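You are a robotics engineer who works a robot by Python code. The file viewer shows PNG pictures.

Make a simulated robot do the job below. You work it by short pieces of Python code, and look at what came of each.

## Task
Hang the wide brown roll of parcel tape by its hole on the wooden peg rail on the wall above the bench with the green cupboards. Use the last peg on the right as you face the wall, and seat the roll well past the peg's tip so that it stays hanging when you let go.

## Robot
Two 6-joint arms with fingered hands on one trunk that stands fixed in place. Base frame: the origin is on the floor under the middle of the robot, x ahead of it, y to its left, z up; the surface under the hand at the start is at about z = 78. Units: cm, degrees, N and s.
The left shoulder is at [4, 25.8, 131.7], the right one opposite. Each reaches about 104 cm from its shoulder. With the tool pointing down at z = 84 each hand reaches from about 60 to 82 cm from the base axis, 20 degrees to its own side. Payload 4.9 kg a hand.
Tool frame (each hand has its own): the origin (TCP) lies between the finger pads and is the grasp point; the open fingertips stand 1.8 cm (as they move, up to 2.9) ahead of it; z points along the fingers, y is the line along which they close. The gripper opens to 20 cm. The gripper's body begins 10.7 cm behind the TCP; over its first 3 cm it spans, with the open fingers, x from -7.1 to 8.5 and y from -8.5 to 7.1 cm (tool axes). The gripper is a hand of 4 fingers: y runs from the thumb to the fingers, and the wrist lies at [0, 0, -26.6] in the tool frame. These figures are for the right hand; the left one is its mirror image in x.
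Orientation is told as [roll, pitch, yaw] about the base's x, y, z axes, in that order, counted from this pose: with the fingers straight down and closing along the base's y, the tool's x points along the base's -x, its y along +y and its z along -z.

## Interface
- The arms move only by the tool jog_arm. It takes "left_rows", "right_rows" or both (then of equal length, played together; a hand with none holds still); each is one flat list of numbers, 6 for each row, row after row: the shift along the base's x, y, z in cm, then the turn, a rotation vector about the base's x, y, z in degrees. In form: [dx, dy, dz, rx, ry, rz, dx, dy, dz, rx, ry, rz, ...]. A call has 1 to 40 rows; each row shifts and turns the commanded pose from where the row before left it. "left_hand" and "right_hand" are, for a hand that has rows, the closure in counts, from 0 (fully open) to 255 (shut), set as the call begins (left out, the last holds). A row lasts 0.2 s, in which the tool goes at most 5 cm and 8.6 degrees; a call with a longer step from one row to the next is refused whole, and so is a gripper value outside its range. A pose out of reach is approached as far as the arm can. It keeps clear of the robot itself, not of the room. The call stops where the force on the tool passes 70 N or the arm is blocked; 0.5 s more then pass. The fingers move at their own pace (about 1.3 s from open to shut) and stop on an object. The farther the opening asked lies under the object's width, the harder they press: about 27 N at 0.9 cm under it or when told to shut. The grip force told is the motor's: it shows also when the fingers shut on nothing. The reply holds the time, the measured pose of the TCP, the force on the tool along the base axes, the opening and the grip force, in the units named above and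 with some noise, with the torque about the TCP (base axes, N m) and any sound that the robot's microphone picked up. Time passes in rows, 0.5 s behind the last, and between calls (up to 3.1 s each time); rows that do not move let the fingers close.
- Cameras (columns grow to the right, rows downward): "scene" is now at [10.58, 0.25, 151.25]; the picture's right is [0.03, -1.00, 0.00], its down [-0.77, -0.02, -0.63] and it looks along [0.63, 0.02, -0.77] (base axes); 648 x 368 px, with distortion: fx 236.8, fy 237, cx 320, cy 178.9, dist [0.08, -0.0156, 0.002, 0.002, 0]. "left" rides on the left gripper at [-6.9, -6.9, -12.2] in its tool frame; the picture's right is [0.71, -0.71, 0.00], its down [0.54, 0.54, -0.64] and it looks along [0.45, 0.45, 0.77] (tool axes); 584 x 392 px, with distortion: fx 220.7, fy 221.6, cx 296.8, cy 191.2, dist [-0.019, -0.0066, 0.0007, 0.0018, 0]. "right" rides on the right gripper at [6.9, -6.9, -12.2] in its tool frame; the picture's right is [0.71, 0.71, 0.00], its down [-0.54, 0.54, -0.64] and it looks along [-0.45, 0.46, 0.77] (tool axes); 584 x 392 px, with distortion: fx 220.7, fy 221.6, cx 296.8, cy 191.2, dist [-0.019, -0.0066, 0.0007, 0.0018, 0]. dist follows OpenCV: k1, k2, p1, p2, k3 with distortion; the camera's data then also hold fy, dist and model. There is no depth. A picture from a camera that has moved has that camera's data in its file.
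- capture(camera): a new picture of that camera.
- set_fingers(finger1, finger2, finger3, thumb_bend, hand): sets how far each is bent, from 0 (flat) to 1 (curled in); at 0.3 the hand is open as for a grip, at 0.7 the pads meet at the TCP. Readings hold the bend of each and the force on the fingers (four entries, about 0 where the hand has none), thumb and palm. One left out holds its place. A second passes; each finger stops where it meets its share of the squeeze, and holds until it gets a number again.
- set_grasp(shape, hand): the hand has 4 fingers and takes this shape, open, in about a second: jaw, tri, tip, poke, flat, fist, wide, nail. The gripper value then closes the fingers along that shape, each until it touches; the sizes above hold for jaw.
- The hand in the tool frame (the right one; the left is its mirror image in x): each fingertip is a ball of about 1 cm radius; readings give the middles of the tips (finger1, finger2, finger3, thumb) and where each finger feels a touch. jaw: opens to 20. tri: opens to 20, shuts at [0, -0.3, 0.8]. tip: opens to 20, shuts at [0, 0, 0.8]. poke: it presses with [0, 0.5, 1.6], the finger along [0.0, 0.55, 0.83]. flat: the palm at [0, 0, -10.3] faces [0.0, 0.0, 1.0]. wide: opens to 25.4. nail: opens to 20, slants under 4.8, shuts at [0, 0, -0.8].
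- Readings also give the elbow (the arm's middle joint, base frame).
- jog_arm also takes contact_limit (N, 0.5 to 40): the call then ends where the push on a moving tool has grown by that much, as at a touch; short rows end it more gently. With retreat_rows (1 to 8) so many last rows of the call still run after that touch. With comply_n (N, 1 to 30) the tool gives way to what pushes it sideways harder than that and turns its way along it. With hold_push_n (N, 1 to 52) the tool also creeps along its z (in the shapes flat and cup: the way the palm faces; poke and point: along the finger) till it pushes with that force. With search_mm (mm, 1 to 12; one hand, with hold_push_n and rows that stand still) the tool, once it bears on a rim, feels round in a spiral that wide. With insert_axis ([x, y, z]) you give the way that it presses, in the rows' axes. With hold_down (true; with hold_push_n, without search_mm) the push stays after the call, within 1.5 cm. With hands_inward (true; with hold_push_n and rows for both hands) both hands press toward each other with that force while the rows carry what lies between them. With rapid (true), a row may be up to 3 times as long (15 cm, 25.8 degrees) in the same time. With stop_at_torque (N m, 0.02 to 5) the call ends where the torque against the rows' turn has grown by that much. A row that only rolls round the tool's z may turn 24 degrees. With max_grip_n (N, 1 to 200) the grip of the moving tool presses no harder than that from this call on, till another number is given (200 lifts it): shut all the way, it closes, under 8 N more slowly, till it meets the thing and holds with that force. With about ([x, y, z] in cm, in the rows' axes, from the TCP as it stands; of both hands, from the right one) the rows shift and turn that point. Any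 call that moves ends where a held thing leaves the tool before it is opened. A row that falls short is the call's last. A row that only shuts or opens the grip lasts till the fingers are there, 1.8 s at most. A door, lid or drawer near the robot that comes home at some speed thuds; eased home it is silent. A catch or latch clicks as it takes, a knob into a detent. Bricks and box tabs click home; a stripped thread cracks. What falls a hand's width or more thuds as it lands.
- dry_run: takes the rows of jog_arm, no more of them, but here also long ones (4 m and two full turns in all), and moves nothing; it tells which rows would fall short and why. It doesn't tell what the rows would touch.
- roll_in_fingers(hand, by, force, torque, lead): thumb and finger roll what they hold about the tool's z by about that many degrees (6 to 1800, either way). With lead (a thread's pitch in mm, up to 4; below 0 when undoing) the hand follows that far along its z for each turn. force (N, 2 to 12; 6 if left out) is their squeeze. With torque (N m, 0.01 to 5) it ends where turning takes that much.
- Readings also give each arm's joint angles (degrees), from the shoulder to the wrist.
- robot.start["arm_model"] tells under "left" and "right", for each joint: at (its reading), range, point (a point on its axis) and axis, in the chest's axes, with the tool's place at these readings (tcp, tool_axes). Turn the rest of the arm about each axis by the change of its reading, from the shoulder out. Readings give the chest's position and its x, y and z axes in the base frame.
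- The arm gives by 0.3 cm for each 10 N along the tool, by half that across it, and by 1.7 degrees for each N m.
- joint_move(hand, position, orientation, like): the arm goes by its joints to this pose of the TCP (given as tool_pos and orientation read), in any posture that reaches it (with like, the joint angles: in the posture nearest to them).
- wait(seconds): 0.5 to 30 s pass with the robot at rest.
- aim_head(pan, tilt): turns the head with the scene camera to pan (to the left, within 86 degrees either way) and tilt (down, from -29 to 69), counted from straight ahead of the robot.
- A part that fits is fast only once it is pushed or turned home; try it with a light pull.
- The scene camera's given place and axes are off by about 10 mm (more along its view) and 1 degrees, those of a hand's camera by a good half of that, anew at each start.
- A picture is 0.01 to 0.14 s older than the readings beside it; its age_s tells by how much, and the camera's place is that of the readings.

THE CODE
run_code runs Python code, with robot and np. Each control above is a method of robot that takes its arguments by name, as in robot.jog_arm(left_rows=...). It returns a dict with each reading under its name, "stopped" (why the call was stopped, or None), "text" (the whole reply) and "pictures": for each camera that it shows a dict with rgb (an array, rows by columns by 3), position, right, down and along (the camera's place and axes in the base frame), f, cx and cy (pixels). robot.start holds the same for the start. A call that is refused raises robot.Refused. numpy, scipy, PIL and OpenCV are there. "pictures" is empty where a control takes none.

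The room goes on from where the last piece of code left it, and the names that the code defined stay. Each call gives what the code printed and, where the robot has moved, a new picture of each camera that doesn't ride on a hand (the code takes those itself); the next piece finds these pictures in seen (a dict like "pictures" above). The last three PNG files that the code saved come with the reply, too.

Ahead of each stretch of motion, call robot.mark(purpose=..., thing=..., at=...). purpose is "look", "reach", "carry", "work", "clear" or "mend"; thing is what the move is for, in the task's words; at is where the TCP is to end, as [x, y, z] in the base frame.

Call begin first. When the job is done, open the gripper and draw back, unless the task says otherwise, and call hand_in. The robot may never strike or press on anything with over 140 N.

Request:
begin()

```text
The code runs in /workdir/runs/start0.
time_s: 0.0
left_tool_pos: [32.73, 36.29, 129.82]
left_orientation: [0.0, 0.2, 0.1]
left_force: [0.6, -0.8, 0.6]
left_torque: [0.03, 0.02, 0.06]
left_opening: 19.96
left_grip_force: 0.1
left_shape: jaw
left_bend: [0.3, 0.3, 0.3, 0.3]
left_finger forces: [0.1, 0.0, 0.1, 0.1, 0.0, 0.1]
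left_fingertips: [[-11.02, 0.1, 0.84], [-0.01, 11.0, 0.75], [11.05, 0.04, 0.72], [0.04, -11.06, 0.76]]
left_joint angles: [24.1, 135.6, 0.0, 128.5, -71.8, 102.6, -96.1]
left_elbow: [-3.94, 51.88, 157.3]
right_tool_pos: [46.33, -52.77, 129.85]
right_orientation: [0.0, 0.0, -20.1]
right_force: [0.1, 0.2, -0.1]
right_torque: [0.01, 0.02, 0.02]
right_opening: 19.96
right_grip_force: 0.0
right_shape: jaw
right_bend: [0.3, 0.3, 0.3, 0.3]
right_finger forces: [0.0, 0.1, 0.1, 0.0, 0.0, 0.0]
right_fingertips: [[10.92, 0.06, 0.93], [0.01, 10.91, 0.83], [-10.93, -0.04, 0.77], [0.03, -11.02, 0.81]]
right_joint angles: [1.8, 130.9, 0.0, 97.0, -82.5, 105.5, 82.0]
right_elbow: [6.56, -54.19, 156.27]
chest position: [-0.0, -0.04, 131.62]
chest axes: [[1.0, 0.0, 0.0], [0.0, 1.0, 0.0], [0.0, 0.0, 1.0]]
head pan, tilt: [1.6, 50.7]
at 0 s; pictures: scene
```

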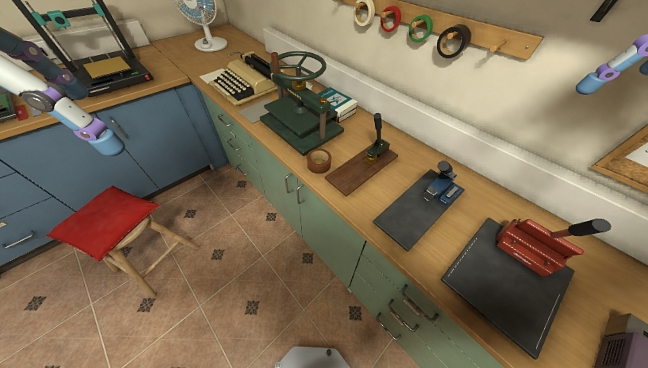

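```python
import numpy as np, cv2
from PIL import Image
print(robot.start.keys())
print(robot.start["arm_model"])
p=robot.start["pictures"]["scene"]
for k,v in p.items():
    if k!='rgb': print(k,v)
def save(p,name,scale=2,crop=None):
    im=p['rgb']
    if crop: im=im[crop[1]:crop[3],crop[0]:crop[2]]
    im=cv2.resize(im,None,fx=scale,fy=scale,interpolation=cv2.INTER_CUBIC)
    Image.fromarray(im).save(name)
save(p,'scene0.png',3)
S0=p
r=robot.capture(camera='right'); print(r['text']); R0=r['pictures']['right']; save(R0,'right0.png',2)
r=robot.capture(camera='left'); L0=r['pictures']['left']; save(L0,'left0.png',2)
```

```text
dict_keys(['stopped', 'text', 'time_s', 'left_tool_pos', 'left_orientation', 'left_force', 'left_torque', 'left_opening', 'left_grip_force', 'left_shape', 'left_bend', 'left_finger forces', 'left_fingertips', 'left_joint angles', 'left_elbow', 'right_tool_pos', 'right_orientation', 'right_force', 'right_torque', 'right_opening', 'right_grip_force', 'right_shape', 'right_bend', 'right_finger forces', 'right_fingertips', 'right_joint angles', 'right_elbow', 'chest position', 'chest axes', 'head pan, tilt', 'pictures', 'arm_model'])
{'left': {'at': [24.05, 135.58, 0.0, 128.53, -71.84, 102.6, -96.05], 'range': [[-66.0, 170.0], [-23.0, 147.0], [0.0, 0.0], [2.0, 144.0], [-164.0, 164.0], [-164.0, 164.0], [-172.0, 172.0]], 'point': [[4.0, 18.16, 0.0], [4.0, 25.81, 0.0], [0.74, 33.64, 7.3], [-3.87, 51.93, 25.68], [8.65, 48.17, 27.06], [32.88, 36.37, 24.7], [32.88, 36.37, 19.2]], 'axis': [[0.0, -1.0, 0.0], [0.9132, 0.0, 0.4076], [0.0, 0.0, 0.0], [0.2853, 0.7143, -0.6391], [-0.8957, 0.436, 0.0875], [-0.0903, 0.8613, 0.5001], [0.0011, 0.0003, 1.0]], 'slides': [False, False, False, False, False, False, False], 'tcp': [32.85, 36.37, -1.87], 'tool_axes': [[-1.0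, 0.0005, 0.0011], [0.0005, 1.0, -0.0003], [-0.0011, -0.0003, -1.0]]}, 'right': {'at': [1.78, 130.87, 0.0, 97.02, -82.53, 105.54, 82.0], 'range': [[-66.0, 170.0], [-23.0, 147.0], [0.0, 0.0], [2.0, 144.0], [-164.0, 164.0], [-164.0, 164.0], [-172.0, 172.0]], 'point': [[4.0, -18.17, 0.0], [4.0, -25.81, 0.0], [3.77, -34.28, 7.32], [6.52, -54.03, 24.51], [19.51, -55.31, 26.02], [46.42, -52.81, 24.69], [46.42, -52.81, 19.19]], 'axis': [[0.0, -1.0, 0.0], [-0.9995, 0.0, -0.031], [0.0, 0.0, 0.0], [-0.0234, 0.6544, 0.7558], [0.9945, 0.0924, -0.0492], [0.4072, 0.7643, -0.5], [0.0001, 0.0001, -1.0]], 'slides': [False, False, False, False, False, False, False], 'tcp': [46.42, -52.81, -1.88], 'tool_axes': [[-0.9394, 0.3429, 0.0], [0.3429, 0.9394, 0.0001], [0.0001, 0.0001, -1.0]]}}
position [ 10.58   0.25 151.25]
right [ 0.0285 -0.9996  0.    ]
down [-0.7739 -0.0221 -0.6329]
along [ 0.6326  0.018  -0.7743]
f 236.8
cx 320.0
cy 178.9
fy 237.0
dist [ 0.08   -0.0156  0.002   0.002   0.    ]
model radial
age_s 0.021
taken
at 0 s; pictures: scene0.png, right0.png, left0.png
```

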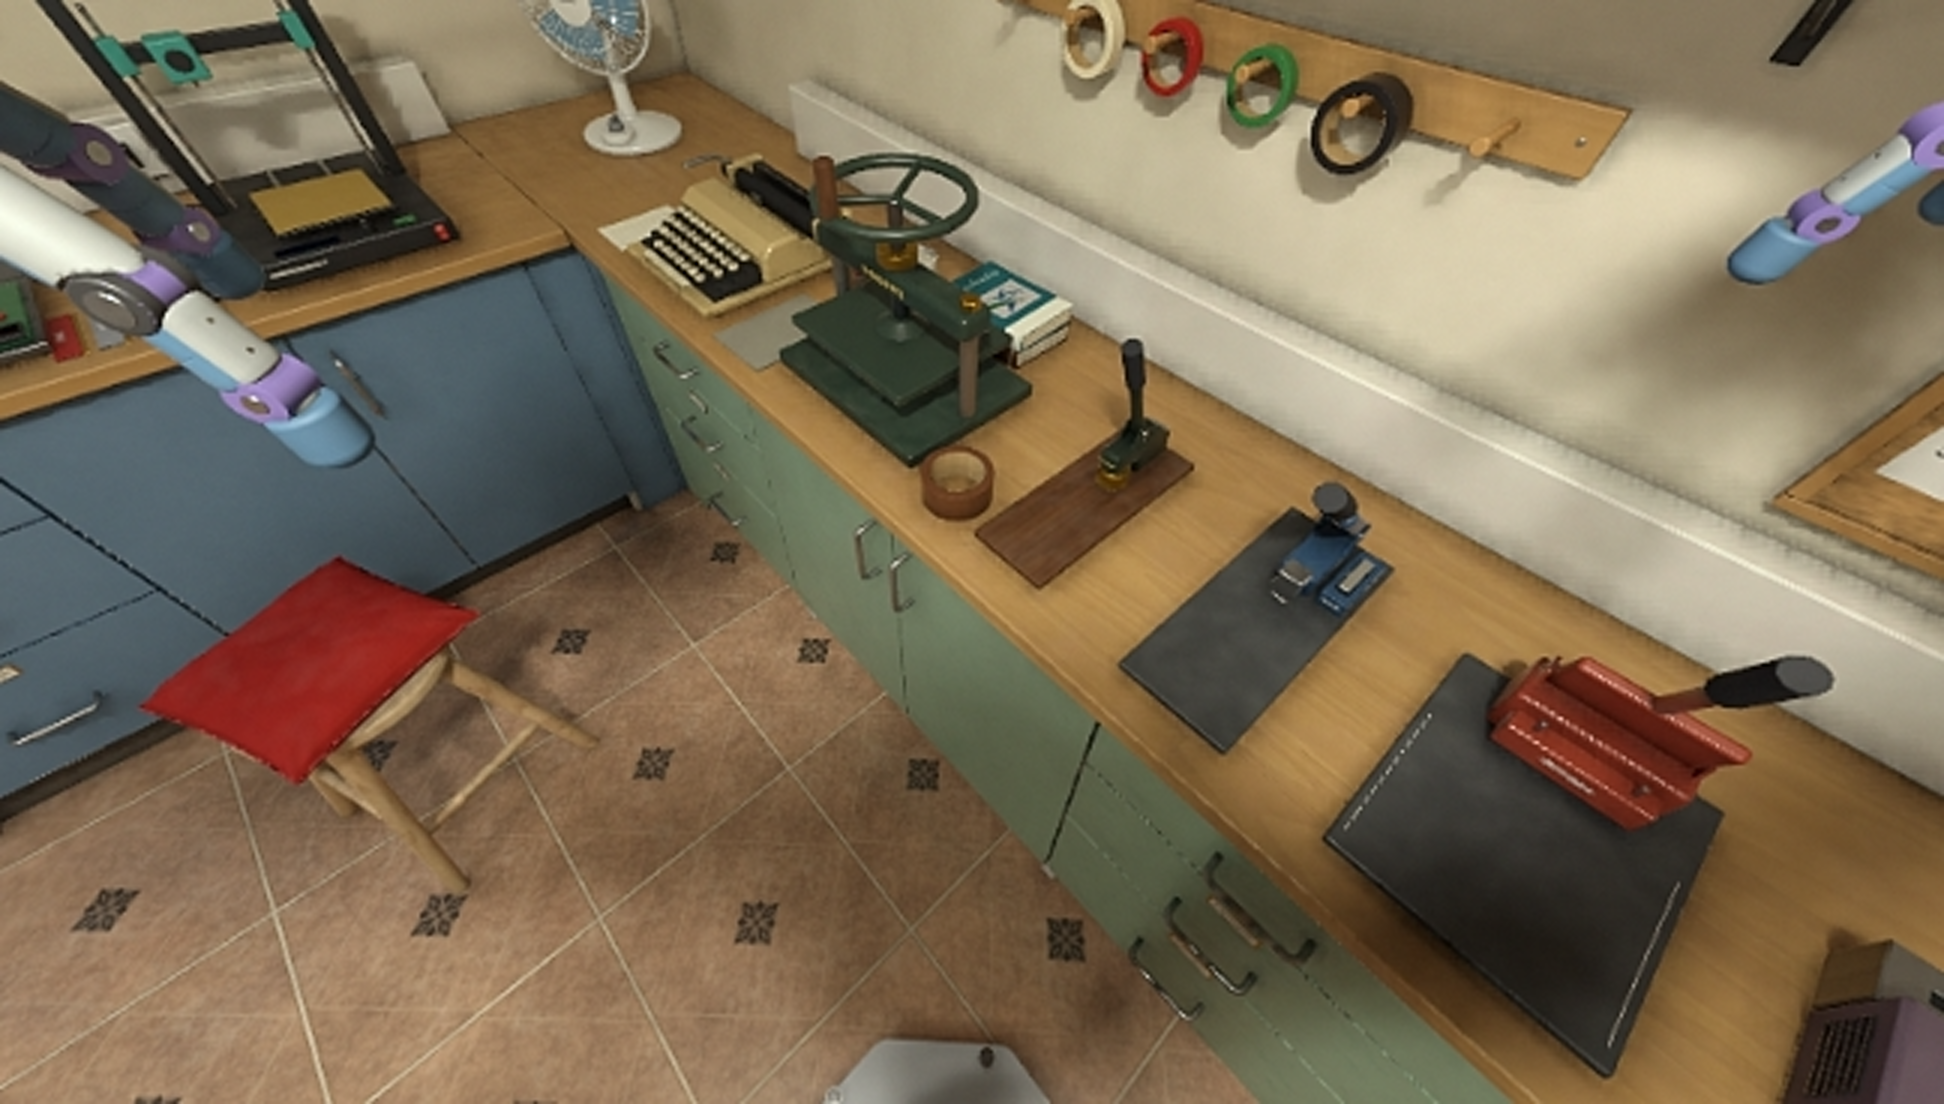

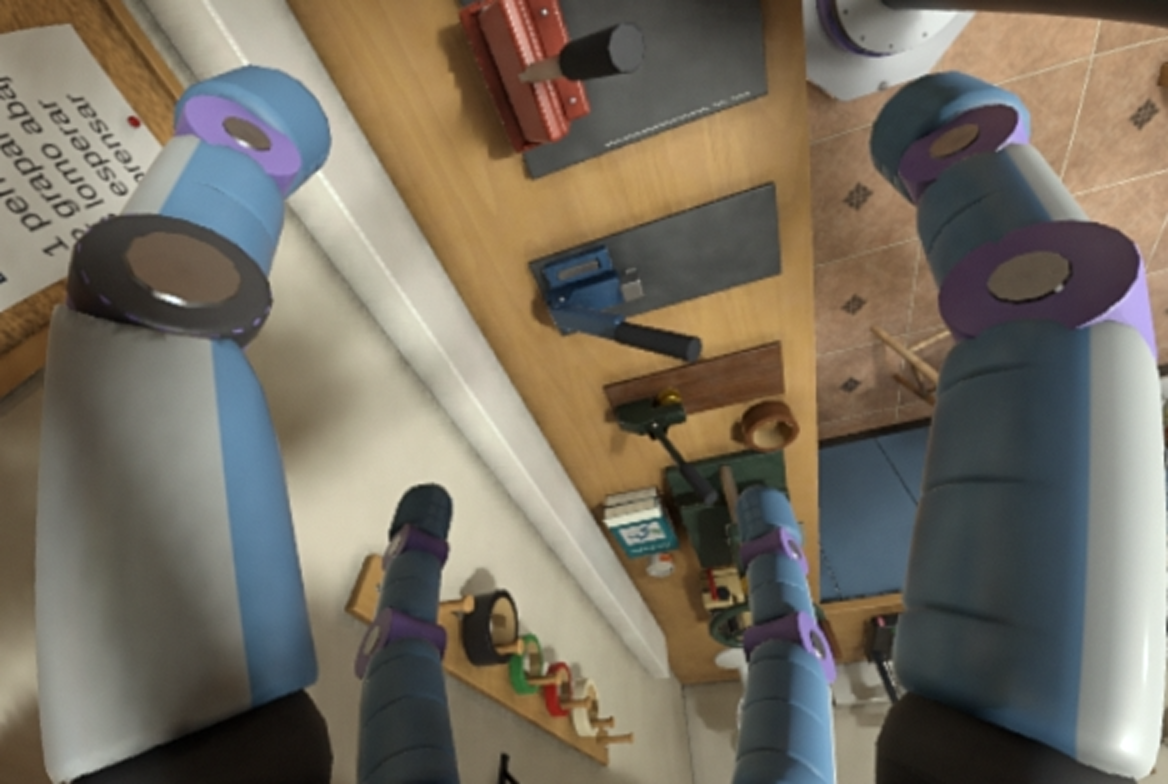

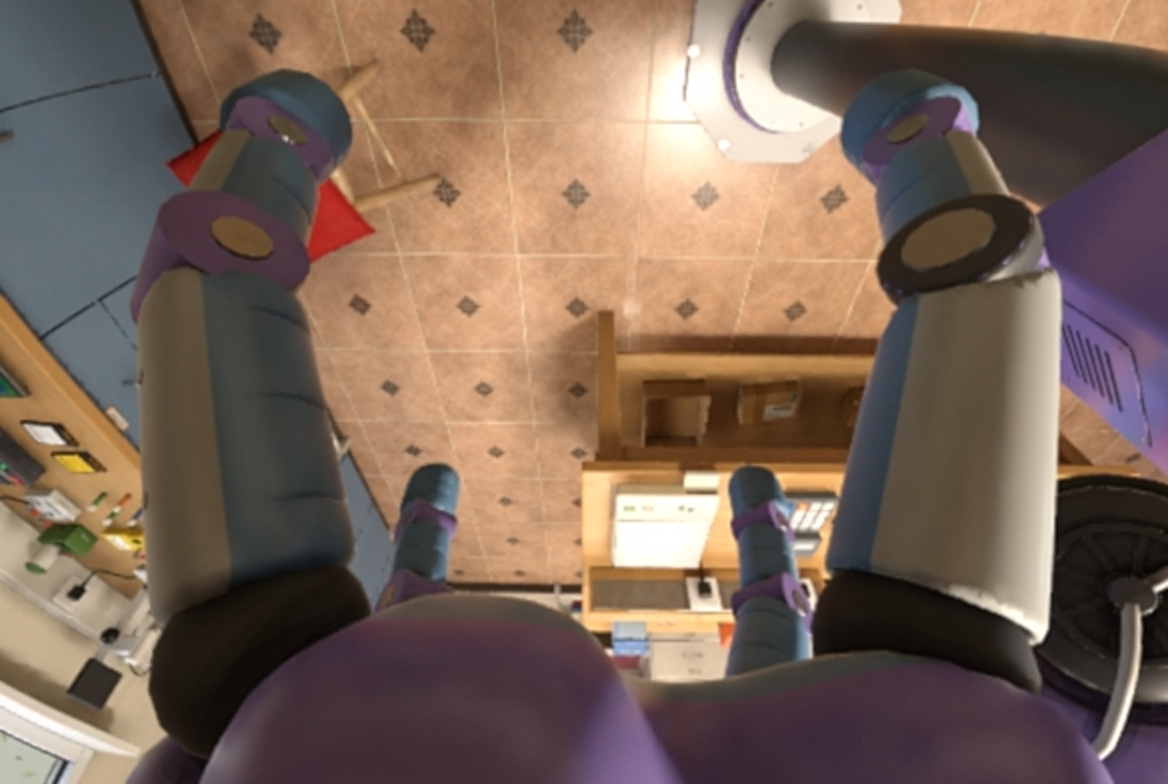

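```python
def K(p): return np.array([[p['f'],0,p['cx']],[0,p.get('fy',p['f']),p['cy']],[0,0,1.]])
def Rm(p): return np.array([p['right'],p['down'],p['along']],float)
def ray(p,u,v):
    x=cv2.undistortPointsIter(np.array([[[u,v]]],float),K(p),np.array(p['dist'],float),None,None,(3,100,1e-9))[0,0]
    d=Rm(p).T@np.array([x[0],x[1],1.]); return np.array(p['position'],float),d/np.linalg.norm(d)
def proj(p,P):
    P=np.atleast_2d(np.array(P,float)); c=(P-np.array(p['position']))@Rm(p).T
    o,_=cv2.projectPoints(c,np.zeros(3),np.zeros(3),K(p),np.array(p['dist'],float)); return o[:,0]
def onz(p,u,v,z):
    o,d=ray(p,u,v); return o+d*(z-o[2])/d[2]
def tri(*obs):
    A=np.zeros((3,3));b=np.zeros(3);rs=[]
    for p,u,v in obs:
        o,d=ray(p,u,v);M=np.eye(3)-np.outer(d,d);A+=M;b+=M@o;rs.append((o,M))
    X=np.linalg.solve(A,b); return X,[round(float(np.linalg.norm(M@(X-o))),2) for o,M in rs]
def zoom(p,name,c,s=8,pts=None,step=10):
    im=p['rgb'][c[1]:c[3],c[0]:c[2]]
    im=cv2.resize(im,None,fx=s,fy=s,interpolation=cv2.INTER_CUBIC).copy()
    for u in range((c[0]//step+1)*step,c[2],step):
        x=int((u-c[0]+.5)*s); cv2.line(im,(x,0),(x,8),(255,255,0),1); cv2.putText(im,str(u),(x-12,20),0,.4,(255,255,0),1)
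    for v in range((c[1]//step+1)*step,c[3],step):
        y=int((v-c[1]+.5)*s); cv2.line(im,(0,y),(8,y),(255,255,0),1); cv2.putText(im,str(v),(10,y+4),0,.4,(255,255,0),1)
    if pts is not None:
        for u,v in pts: cv2.circle(im,(int((u-c[0]+.5)*s),int((v-c[1]+.5)*s)),1,(255,0,255),-1)
    Image.fromarray(im).save(name)
np.set_printoptions(precision=2,suppress=True)
for k,v in R0.items():
    if k!='rgb': print(k,v)
zoom(S0,'a.png',(280,120,380,200),10)
zoom(S0,'b.png',(420,0,560,90),8)
zoom(R0,'c.png',(160,180,420,392),5)
```

```text
position [ 37.62 -56.9  142.08]
right [-0.42  0.91  0.  ]
down [0.7  0.32 0.64]
along [ 0.58  0.27 -0.77]
f 220.7
cx 296.8
cy 191.2
fy 221.6
dist [-0.02 -0.01  0.    0.    0.  ]
model radial
age_s 0.026
at 0 s; pictures: a.png, b.png, c.png
```

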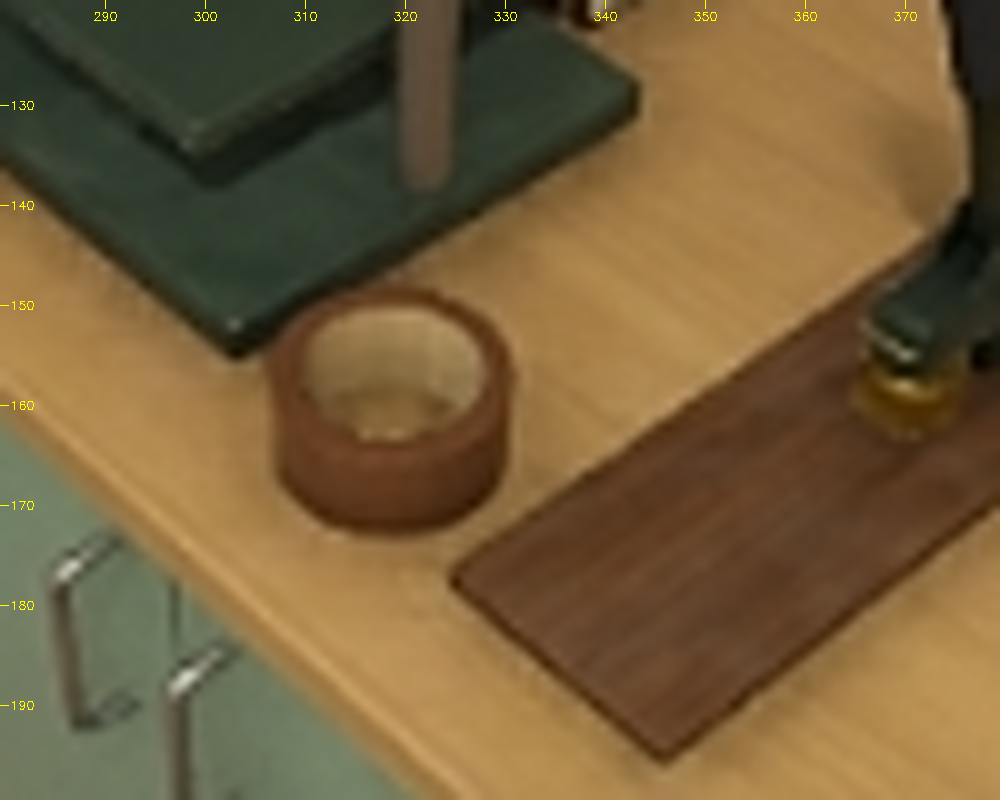

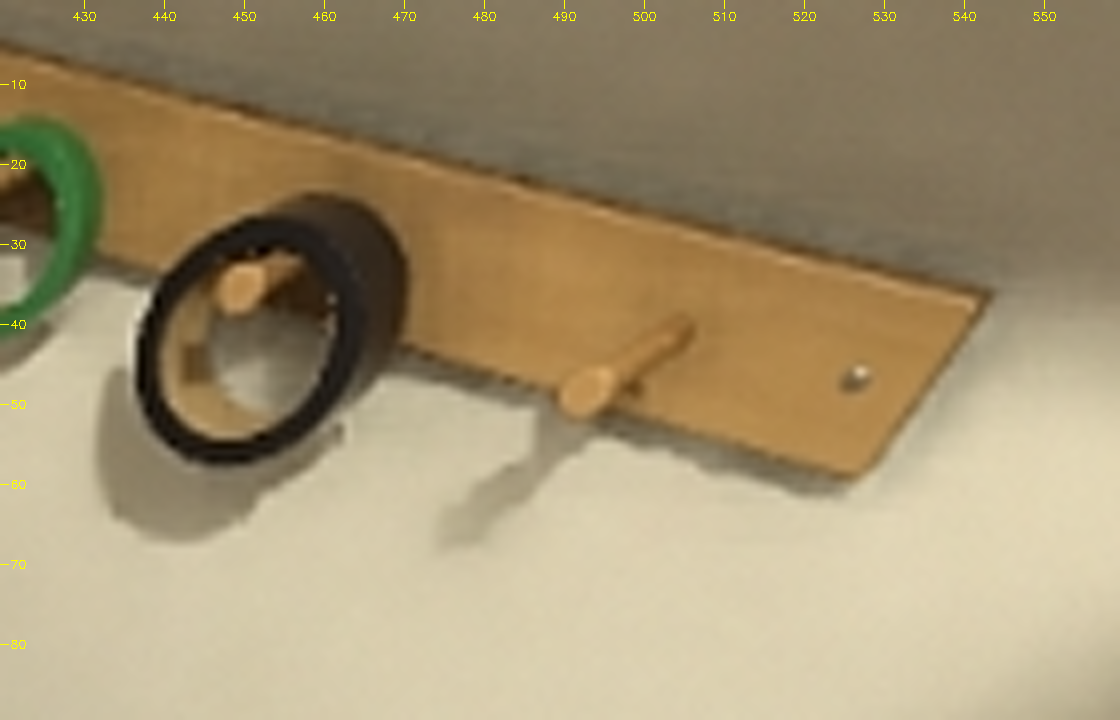

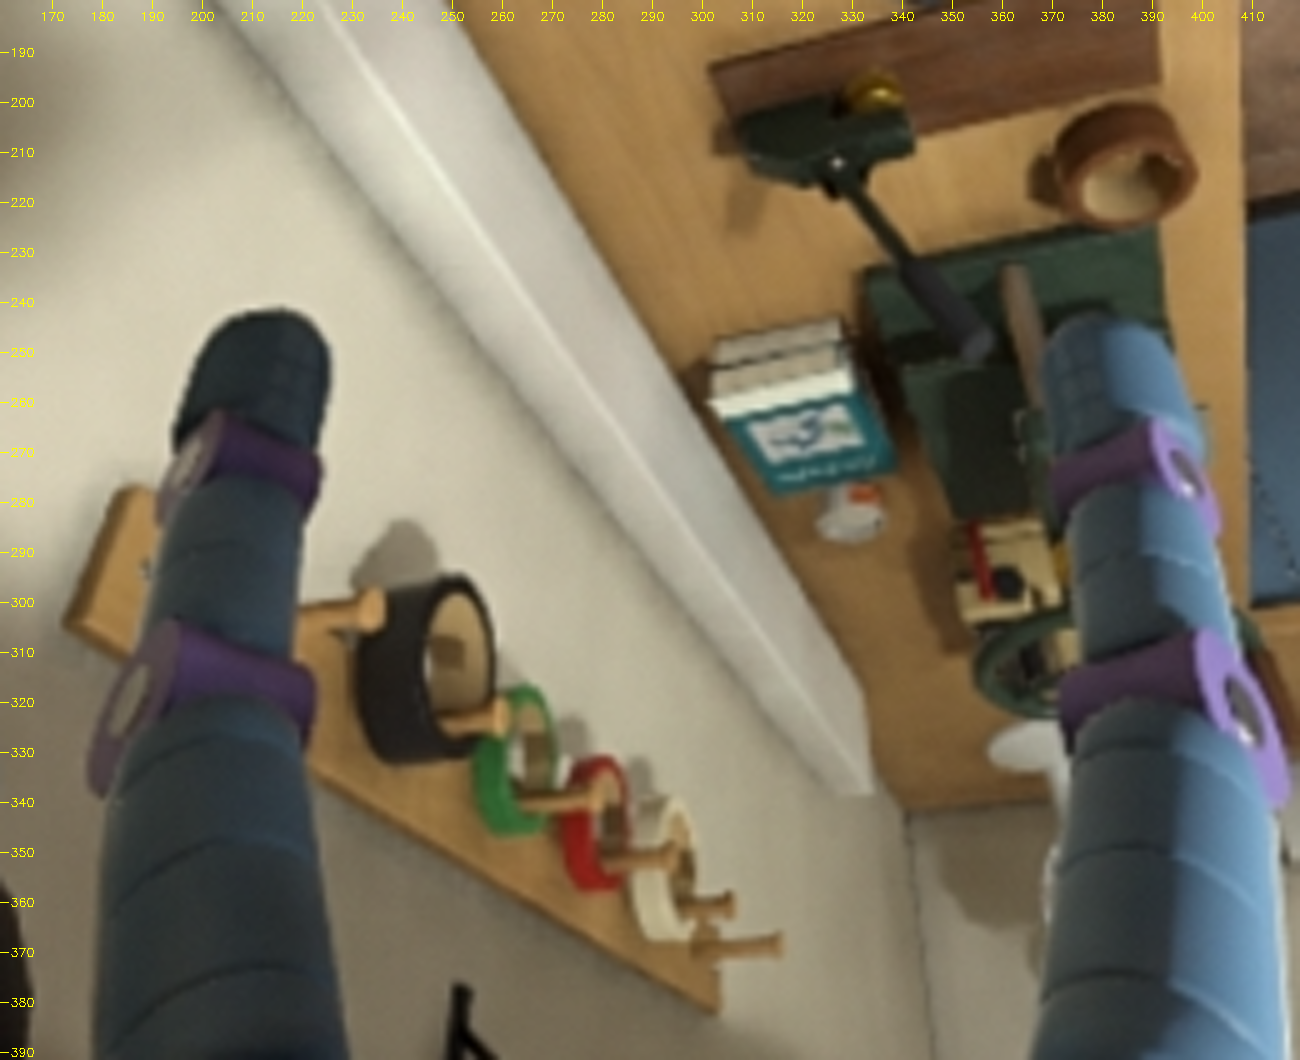

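```python
T=lambda a,b: tri((S0,*a),(R0,*b))
print('roll top',T((318.8,156.8),(385.3,215.8)))
print('peg tip',T((492.3,48.7),(234.5,301.3)))
print('peg2 tip',T((449.5,35.5),(259.5,323)))
print('rail top corner',T((542,38),(173,304.5)))
print('rail bottom corner',T((526,59),(186,277.5)))
print('board c1',T((324.6,177.3),(391.5,196)))
print('board c2',T((346,195),(390,171)))
print('board c3',T((398,155),(302,192.5)))
print('handle top',T((377.5,115),(354.5,248)))
print('mat c',T((373.5,221.3),(390,136.5)),T((408,249),(387,91.5)))
print('press base',T((343,128.5),(332.5,234)))
print('blue handle',T((444.5,165.5),(346.5,174)))
print('red handle',T((603,225),(314,23)))
print('green tip',T((414,24.5),(279,339.5)))
print('red tip',T((383,14.5),(293.5,350.5)))
for z in (78,):
  for uv in [(303,155),(280,160),(322,200),(366,239),(500,365)]: print(uv,onz(S0,*uv,z))
for uv in [(306.5,158),(331,158),(318.8,148),(318.8,166),(309.7,157),(328,157),(318.8,150),(318.8,163.7)]: print(uv,onz(S0,*uv,83))
print(onz(S0,318.8,173,78))
```

```text
roll top (array([81.02,  2.8 , 80.04]), [0.21, 0.21])
peg tip (array([ 88.73, -48.34, 119.44]), [0.84, 0.84])
peg2 tip (array([ 98.64, -39.14, 119.46]), [0.77, 0.77])
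rail top corner (array([ 89.05, -60.3 , 122.05]), [1.06, 1.06])
rail bottom corner (array([ 89.28, -59.95, 116.15]), [0.95, 0.95])
board c1 (array([72.78,  0.27, 77.12]), [0.59, 0.59])
board c2 (array([63.85, -8.08, 77.28]), [0.4, 0.4])
board c3 (array([ 86.52, -31.82,  76.68]), [0.35, 0.35])
handle top (array([ 80.67, -17.53, 101.62]), [0.41, 0.41])
mat c (array([ 53.08, -17.09,  77.4 ]), [0.65, 0.65]) (array([ 43.01, -26.75,  77.69]), [0.27, 0.27])
press base (array([103.11,  -8.32,  77.1 ]), [0.04, 0.04])
blue handle (array([ 59.21, -34.07, 100.06]), [0.61, 0.61])
red handle (array([ 37.55, -54.47, 106.56]), [0.46, 0.46])
green tip (array([108.07, -29.85, 119.61]), [0.78, 0.78])
red tip (array([118.4 , -20.49, 119.29]), [0.54, 0.54])
(303, 155) [83.63  9.73 78.  ]
(280, 160) [80.35 19.31 78.  ]
(322, 200) [60.32  0.92 78.  ]
(366, 239) [ 45.42 -13.85  78.  ]
(500, 365) [ 15.75 -41.51  78.  ]
(306.5, 158) [77.    7.56 83.  ]
(331, 158) [77.28 -2.26 83.  ]
(318.8, 148) [82.92  2.81 83.  ]
(318.8, 166) [72.81  2.49 83.  ]
(309.7, 157) [77.6   6.31 83.  ]
(328, 157) [77.8  -1.06 83.  ]
(318.8, 150) [81.73  2.77 83.  ]
(318.8, 163.7) [74.03  2.53 83.  ]
[73.51  2.53 78.  ]
at 0 s; pictures: none, as the robot has not moved
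```

```python
from scipy.spatial.transform import Rotation as Rot, Slerp
from scipy.optimize import least_squares
RD=np.diag([-1.,1,-1])
def ori2R(o): return Rot.from_euler('xyz',o,degrees=True).as_matrix()@RD
def R2ori(R): return Rot.from_matrix(R@RD.T).as_euler('xyz',degrees=True)
def hv(a): return np.array([np.cos(np.radians(a)),np.sin(np.radians(a)),0.])
def rv(v): return Rot.from_rotvec(np.radians(v)).as_matrix()
def graspR(yaw,psi,th): return rv(hv(psi-90)*th)@rv([0,0,yaw])@RD
def step(p0,R0_,p1,R1): return list(np.array(p1)-p0)+list(np.degrees(Rot.from_matrix(R1@R0_.T).as_rotvec()))
AM=robot.start['arm_model']['right']; CH=np.array(robot.start['chest position'])
def fk(q,pts=False):
    Tm=np.eye(4); P=[]
    for i in range(7):
        a=np.array(AM['axis'][i]);p=np.array(AM['point'][i])
        P.append(Tm[:3,:3]@p+Tm[:3,3]+CH)
        if not a.any(): continue
        R=rv(a/np.linalg.norm(a)*(q[i]-AM['at'][i]));M=np.eye(4);M[:3,:3]=R;M[:3,3]=p-R@p;Tm=Tm@M
    pos=Tm[:3,:3]@np.array(AM['tcp'])+Tm[:3,3]+CH; R=Tm[:3,:3]@np.array(AM['tool_axes']).T
    return (pos,R,np.array(P)) if pts else (pos,R)
def ik(p,R,q0):
    idx=[0,1,3,4,5,6];lo=np.array(AM['range'])[idx,0];hi=np.array(AM['range'])[idx,1]
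    def f(x):
        q=np.zeros(7);q[idx]=x;pp,RR=fk(q);return np.r_[pp-p,30*Rot.from_matrix(RR@R.T).as_rotvec()]
    s=least_squares(f,np.clip(np.array(q0)[idx],lo+.01,hi-.01),bounds=(lo,hi));q=np.zeros(7);q[idx]=s.x;return q,np.linalg.norm(s.fun)
P0=np.array(robot.start['right_tool_pos']);RR0=ori2R(robot.start['right_orientation']);q0=robot.start['right_joint angles']
for x in (77.6,79,81):
  for th in (10,15,20,25):
    R=graspR(-5,20,th);p=np.array([x,2.6,80.5])-1.9*R[:,2]
    r=robot.dry_run(right_rows=step(P0,RR0,p,R))
    print(x,th,R[:,2],ik(p,R,q0),r['text'][:300])
```

```text
77.6 10 [ 0.16  0.06 -0.98] (array([-51.92, 147.  ,   0.  , 113.67, -83.6 , -24.26, 162.08]), np.float64(40.10685606187364)) right hand would fall short: row 1 (row 1: joint 2 at its end (1 is at the shoulder); short by 64.2 cm and 15.0 degrees; another posture of the arm reaches the last pose)
right fingertips at the last pose, as now bent (base frame): [[66.8, 3.5, 79.8], [78.4, 13.3, 82.3], [88.2, 1.5, 83.3], [76.6, -8
77.6 15 [ 0.24  0.09 -0.97] (array([-52.57, 147.  ,   0.  , 114.08, -76.77, -26.66, 155.15]), np.float64(39.11436442449513)) right hand would fall short: row 1 (row 1: joint 2 at its end (1 is at the shoulder); short by 63.2 cm and 17.0 degrees; no clear posture reaches the last pose from here)
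right fingertips at the last pose, as now bent (base frame): [[66.9, 3.5, 79.0], [78.2, 13.3, 82.7], [88.0, 1.4, 84.1], [76.6, -8
77.6 20 [ 0.32  0.12 -0.94] (array([-53.31, 147.  ,   0.  , 114.42, -71.07, -29.43, 149.56]), np.float64(38.194996825529614)) right hand would fall short: row 1 (row 1: joint 2 at its end (1 is at the shoulder); short by 62.7 cm and 20.0 degrees; no clear posture reaches the last pose from here)
right fingertips at the last pose, as now bent (base frame): [[67.0, 3.6, 78.1], [78.0, 13.2, 83.1], [87.6, 1.3, 84.9], [76.7, -8
77.6 25 [ 0.4   0.14 -0.91] (array([-54.11, 147.  ,   0.  , 114.7 , -66.38, -32.47, 145.13]), np.float64(37.35492283809742)) right hand would fall short: row 1 (row 1: joint 2 at its end (1 is at the shoulder); short by 61.8 cm and 23.0 degrees; no clear posture reaches the last pose from here; it does with the tool turned by [27.0, -3.0, 11.0] degrees about the base axes)
right fingertips at the last pose, as now bent (b
79 10 [ 0.16  0.06 -0.98] (array([-52.07, 147.  ,   0.  , 112.66, -84.81, -24.71, 163.61]), np.float64(40.82327919951152)) right hand would fall short: row 1 (row 1: joint 2 at its end (1 is at the shoulder); short by 64.9 cm and 15.0 degrees; no clear posture reaches the last pose from here)
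right fingertips at the last pose, as now bent (base frame): [[68.2, 3.5, 79.8], [79.8, 13.3, 82.3], [89.6, 1.5, 83.3], [78.0, -8
79 15 [ 0.24  0.09 -0.97] (array([-52.71, 147.  ,   0.  , 113.06, -78.04, -27.  , 156.73]), np.float64(39.82990096647273)) right hand would fall short: row 1 (row 1: joint 2 at its end (1 is at the shoulder); short by 64.2 cm and 17.0 degrees; no clear posture reaches the last pose from here)
right fingertips at the last pose, as now bent (base frame): [[68.3, 3.5, 79.0], [79.6, 13.3, 82.7], [89.4, 1.4, 84.1], [78.0, -8
79 20 [ 0.32  0.12 -0.94] (array([-53.42, 147.  ,   0.  , 113.39, -72.38, -29.66, 151.16]), np.float64(38.90940676415036)) right hand would fall short: row 1 (row 1: joint 2 at its end (1 is at the shoulder); short by 63.5 cm and 20.0 degrees; no clear posture reaches the last pose from here)
right fingertips at the last pose, as now bent (base frame): [[68.4, 3.6, 78.1], [79.4, 13.2, 83.1], [89.0, 1.3, 84.9], [78.1, -8
79 25 [ 0.4   0.14 -0.91] (array([-54.2 , 147.  ,   0.  , 113.66, -67.66, -32.61, 146.67]), np.float64(38.067887261989284)) right hand would fall short: row 1 (row 1: joint 2 at its end (1 is at the shoulder); short by 62.3 cm and 23.0 degrees; no clear posture reaches the last pose from here)
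right fingertips at the last pose, as now bent (base frame): [[68.7, 3.7, 77.3], [79.2, 13.1, 83.4], [88.6, 1.2, 85.6], [78.1, -8
81 10 [ 0.16  0.06 -0.98] (array([-52.3 , 147.  ,   0.  , 111.23, -86.34, -25.35, 165.62]), np.float64(41.86606054589334)) right hand would fall short: row 1 (row 1: joint 2 at its end (1 is at the shoulder); short by 66.0 cm and 15.0 degrees; no clear posture reaches the last pose from here)
right fingertips at the last pose, as now bent (base frame): [[70.2, 3.5, 79.8], [81.8, 13.3, 82.3], [91.6, 1.5, 83.3], [80.0, -8
81 15 [ 0.24  0.09 -0.97] (array([-52.91, 147.  ,   0.  , 111.62, -79.72, -27.51, 158.86]), np.float64(40.87196184475101)) right hand would fall short: row 1 (row 1: joint 2 at its end (1 is at the shoulder); short by 65.2 cm and 17.0 degrees; no clear posture reaches the last pose from here)
right fingertips at the last pose, as now bent (base frame): [[70.3, 3.5, 79.0], [81.6, 13.3, 82.7], [91.4, 1.4, 84.1], [80.0, -8
81 20 [ 0.32  0.12 -0.94] (array([-53.6 , 147.  ,   0.  , 111.94, -74.11, -30.04, 153.32]), np.float64(39.9504002112985)) right hand would fall short: row 1 (row 1: joint 2 at its end (1 is at the shoulder); short by 64.5 cm and 20.0 degrees; no clear posture reaches the last pose from here)
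right fingertips at the last pose, as now bent (base frame): [[70.4, 3.6, 78.1], [81.4, 13.2, 83.1], [91.0, 1.3, 84.9], [80.1, -8
81 25 [ 0.4   0.14 -0.91] (array([-54.35, 147.  ,   0.  , 112.2 , -69.39, -32.85, 148.8 ]), np.float64(39.107350963892344)) right hand would fall short: row 1 (row 1: joint 2 at its end (1 is at the shoulder); short by 63.8 cm and 23.0 degrees; no clear posture reaches the last pose from here)
right fingertips at the last pose, as now bent (base frame): [[70.7, 3.7, 77.3], [81.2, 13.1, 83.4], [90.6, 1.2, 85.6], [80.1, -8
at 0 s; pictures: scene
```

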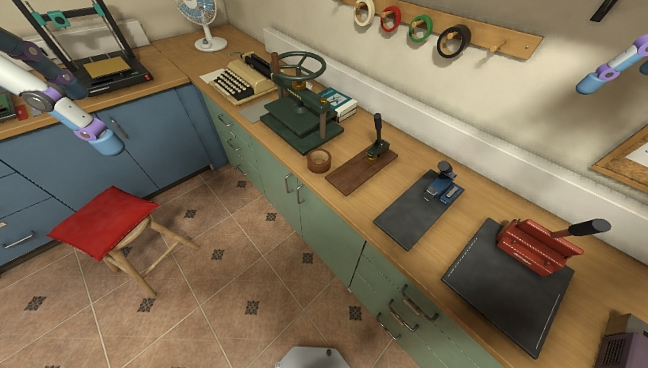

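```python
rng=np.random.default_rng(0)
def allik(p,R,n=40):
    sols=[];r=np.array(AM['range'])
    best=None
    for i in range(n):
        q,e=ik(p,R,rng.uniform(r[:,0],r[:,1]))
        if best is None or e<best[1]: best=(q,e)
        if e<0.05 and not any(np.abs(q-s).max()<2 for s in sols): sols.append(q)
    return sols,best
def hangR(roll,head=-46.8,pitch=0):
    # start from hand down with the camera on the near side, then raise
    return rv(hv(head-90)*(90+pitch))@rv([0,0,head-45+roll])@RD
for side in ('right','left'):
  AM=robot.start['arm_model'][side]
  for x,th in ((77.6,10),(77.6,15),(79,15),(79,20),(79,30)):
    psi=20 if side=='right' else -17
    R=graspR(-5,psi,th);p=np.array([x,2.6,80.5])-1.9*R[:,2]
    s,b=allik(p,R,25);print(side,x,th,'best err',round(b[1],2),b[0])
    for q in s: print('    ',q,'elbow',fk(q,True)[2][3])
  R=hangR(0);p=np.array([91,-50.7,117.])
  s,b=allik(p,R,25);print(side,'hang',R[:,2],round(b[1],2))
  for q in s: print('    ',q,'elbow',fk(q,True)[2][3])
AM=robot.start['arm_model']['right']
s,b=allik(P0,RR0)
for q in s: print('start',q,'elbow',fk(q,True)[2][3])
```

```text
right 77.6 10 best err 0.08 [ 66.13 -20.29   0.     9.72  14.2  -79.45 -41.9 ]
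right 77.6 15 best err 0.0 [ 50.59 -21.3    0.    36.12  13.11 -87.71 -42.39]
     [ 50.59 -21.3    0.    36.12  13.11 -87.71 -42.39] elbow [ 32.94 -12.29 112.08]
     [ 50.59 -21.3    0.    36.11 141.78  87.71  86.27] elbow [ 32.94 -12.29 112.08]
right 79 15 best err 0.0 [ 56.47 -20.38   0.    26.22  12.93 -82.31 -43.21]
     [ 56.47 -20.39   0.    26.21 145.71  82.3   89.57] elbow [ 34.97 -12.85 115.03]
     [ 56.47 -20.38   0.    26.22  12.93 -82.31 -43.21] elbow [ 34.97 -12.85 115.03]
right 79 20 best err 0.0 [ 47.31 -21.15   0.    40.71  11.21 -83.02 -45.51]
     [ 47.31 -21.15   0.    40.71  11.21 -83.02 -45.51] elbow [ 31.8  -12.38 110.43]
     [ 47.31 -21.16   0.    40.7  143.45  83.02  86.73] elbow [ 31.8  -12.38 110.43]
right 79 30 best err 0.0 [ 35.76 -22.31   0.    56.27 145.07  75.77  85.08]
     [ 35.76 -22.31   0.    56.27 145.07  75.77  85.08] elbow [ 26.83 -11.68 105.52]
     [ 35.76 -22.31   0.    56.27   7.59 -75.77 -52.39] elbow [ 26.83 -11.69 105.52]
right hang [ 0.68 -0.73 -0.  ] 0.0
     [ 47.82   5.15   0.    58.22 -56.07 -53.96  36.68] elbow [ 33.74 -29.2  109.09]
     [  47.82    5.15    0.     58.22   95.36   53.97 -171.89] elbow [ 33.74 -29.2  109.09]
left 77.6 10 best err 0.0 [ 53.8  -17.43   0.    32.77  18.06 -93.08 127.37]
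     [ 53.8  -17.43   0.    32.77  18.06 -93.08 127.37] elbow [ 34.67  14.59 113.24]
     [  53.76  -17.43    0.     32.81  142.39   93.09 -108.29] elbow [ 34.66  14.59 113.22]
left 77.6 15 best err 0.0 [ 46.   -18.11   0.    45.29  16.42 -92.87 125.28]
     [  45.97  -18.11    0.     45.31  140.93   92.86 -110.19] elbow [ 31.79  14.17 109.32]
     [ 46.   -18.11   0.    45.29  16.42 -92.87 125.28] elbow [ 31.8   14.17 109.34]
left 79 15 best err 0.0 [ 50.08 -17.35   0.    38.51  16.19 -89.26 124.64]
     [ 50.08 -17.35   0.    38.51  16.19 -89.26 124.64] elbow [ 33.43  14.64 111.28]
left 79 20 best err 0.0 [ 43.39 -17.93   0.    48.69  14.49 -87.42 122.08]
     [ 43.39 -17.93   0.    48.69  14.49 -87.42 122.08] elbow [ 30.78  14.28 108.07]
left 79 30 best err 0.0 [ 33.25 -18.82   0.    61.91  11.06 -78.82 115.45]
     [ 33.25 -18.82   0.    61.91  11.06 -78.82 115.45] elbow [ 26.11  13.73 103.87]
     [  33.23  -18.82    0.     61.91  146.37   78.79 -109.22] elbow [ 26.1   13.73 103.87]
left hang [ 0.68 -0.73 -0.  ] 24.59
start [  1.98 130.91   0.    97.14 -82.56 105.7   82.06] elbow [  6.43 -54.05 156.16]
at 0 s; pictures: none, as the robot has not moved
```

```python
robot.mark(purpose="look",thing="wooden peg rail",at=[46.3,-52.8,129.9])
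r=robot.aim_head(pan=-24,tilt=28)
print(r['text'][-300:], r['pictures'].keys())
S1=robot.capture(camera='scene')['pictures']['scene']
for k,v in S1.items():
    if k!='rgb': print(k,v)
save(S1,'scene1.png',3)
```

```text
], [0.01, 10.91, 0.83], [-10.93, -0.04, 0.77], [0.03, -11.02, 0.81]]
right_joint angles: [1.8, 130.9, 0.0, 97.0, -82.5, 105.5, 82.0]
right_elbow: [6.56, -54.19, 156.27]
chest position: [-0.0, -0.04, 131.62]
chest axes: [[1.0, 0.0, 0.0], [0.0, 1.0, 0.0], [0.0, 0.0, 1.0]]
head pan, tilt: [-24.0, 28.1] dict_keys([])
position [ 11.54  -4.25 155.06]
right [-0.41 -0.91  0.  ]
down [-0.43  0.19 -0.88]
along [ 0.81 -0.36 -0.47]
f 236.8
cx 320.0
cy 178.9
fy 237.0
dist [ 0.08 -0.02  0.    0.    0.  ]
model radial
age_s 0.018
at 1 s; pictures: scene, scene1.png
```

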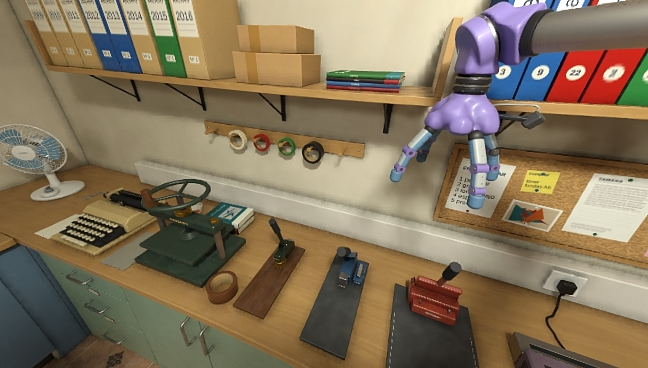

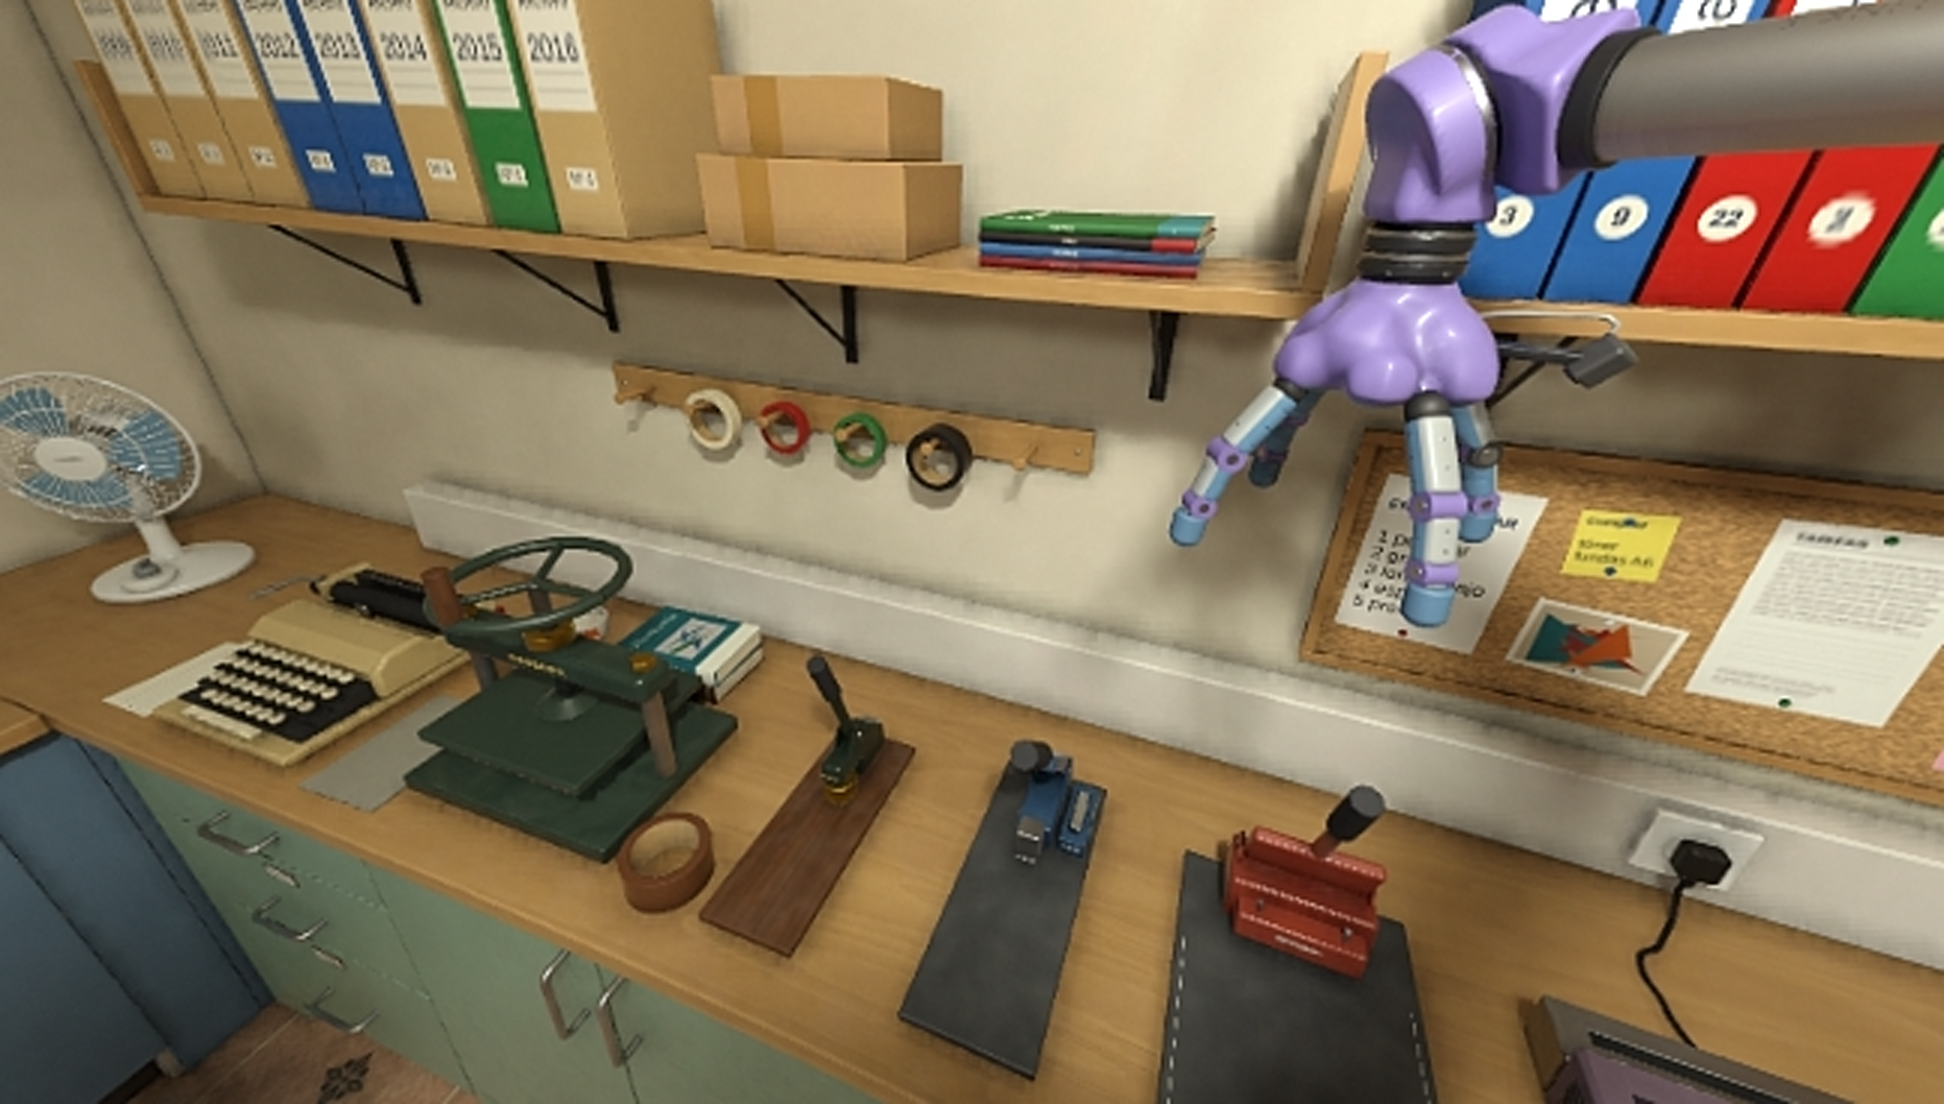

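```python
zoom(S1,'a.png',(290,70,520,220),6)
zoom(S1,'b.png',(120,170,380,368),5)
tips=np.array(robot.start['right_fingertips'])@RR0.T+P0
print(tips,proj(S1,tips),proj(S0,tips),proj(R0,tips))
PL=np.array(robot.start['left_tool_pos']);RL=ori2R(robot.start['left_orientation'])
ltips=np.array(robot.start['left_fingertips'])@RL.T+PL
print(ltips,proj(S0,ltips))
zoom(S1,'c.png',(370,125,510,220),9,pts=proj(S1,tips))
```

```text
[[ 36.1  -48.96 128.92]
 [ 50.07 -42.52 129.02]
 [ 56.58 -56.56 129.08]
 [ 42.51 -63.11 129.04]] [[477.17 199.15]
 [401.02 175.06]
 [425.61 155.83]
 [493.94 172.23]] [[723.4  143.52]
 [591.22  83.53]
 [654.77  62.95]
 [783.97 113.72]] [[446.34  58.62]
 [377.77 242.72]
 [216.59 243.04]
 [148.6   56.38]]
[[ 43.75  36.41 128.94]
 [ 32.72  47.29 129.07]
 [ 21.68  36.31 129.14]
 [ 32.71  25.23 129.06]] [[ 94.31  99.94]
 [-53.95 146.46]
 [-52.5  228.12]
 [130.92 150.91]]
at 1 s; pictures: a.png, b.png, c.png
```

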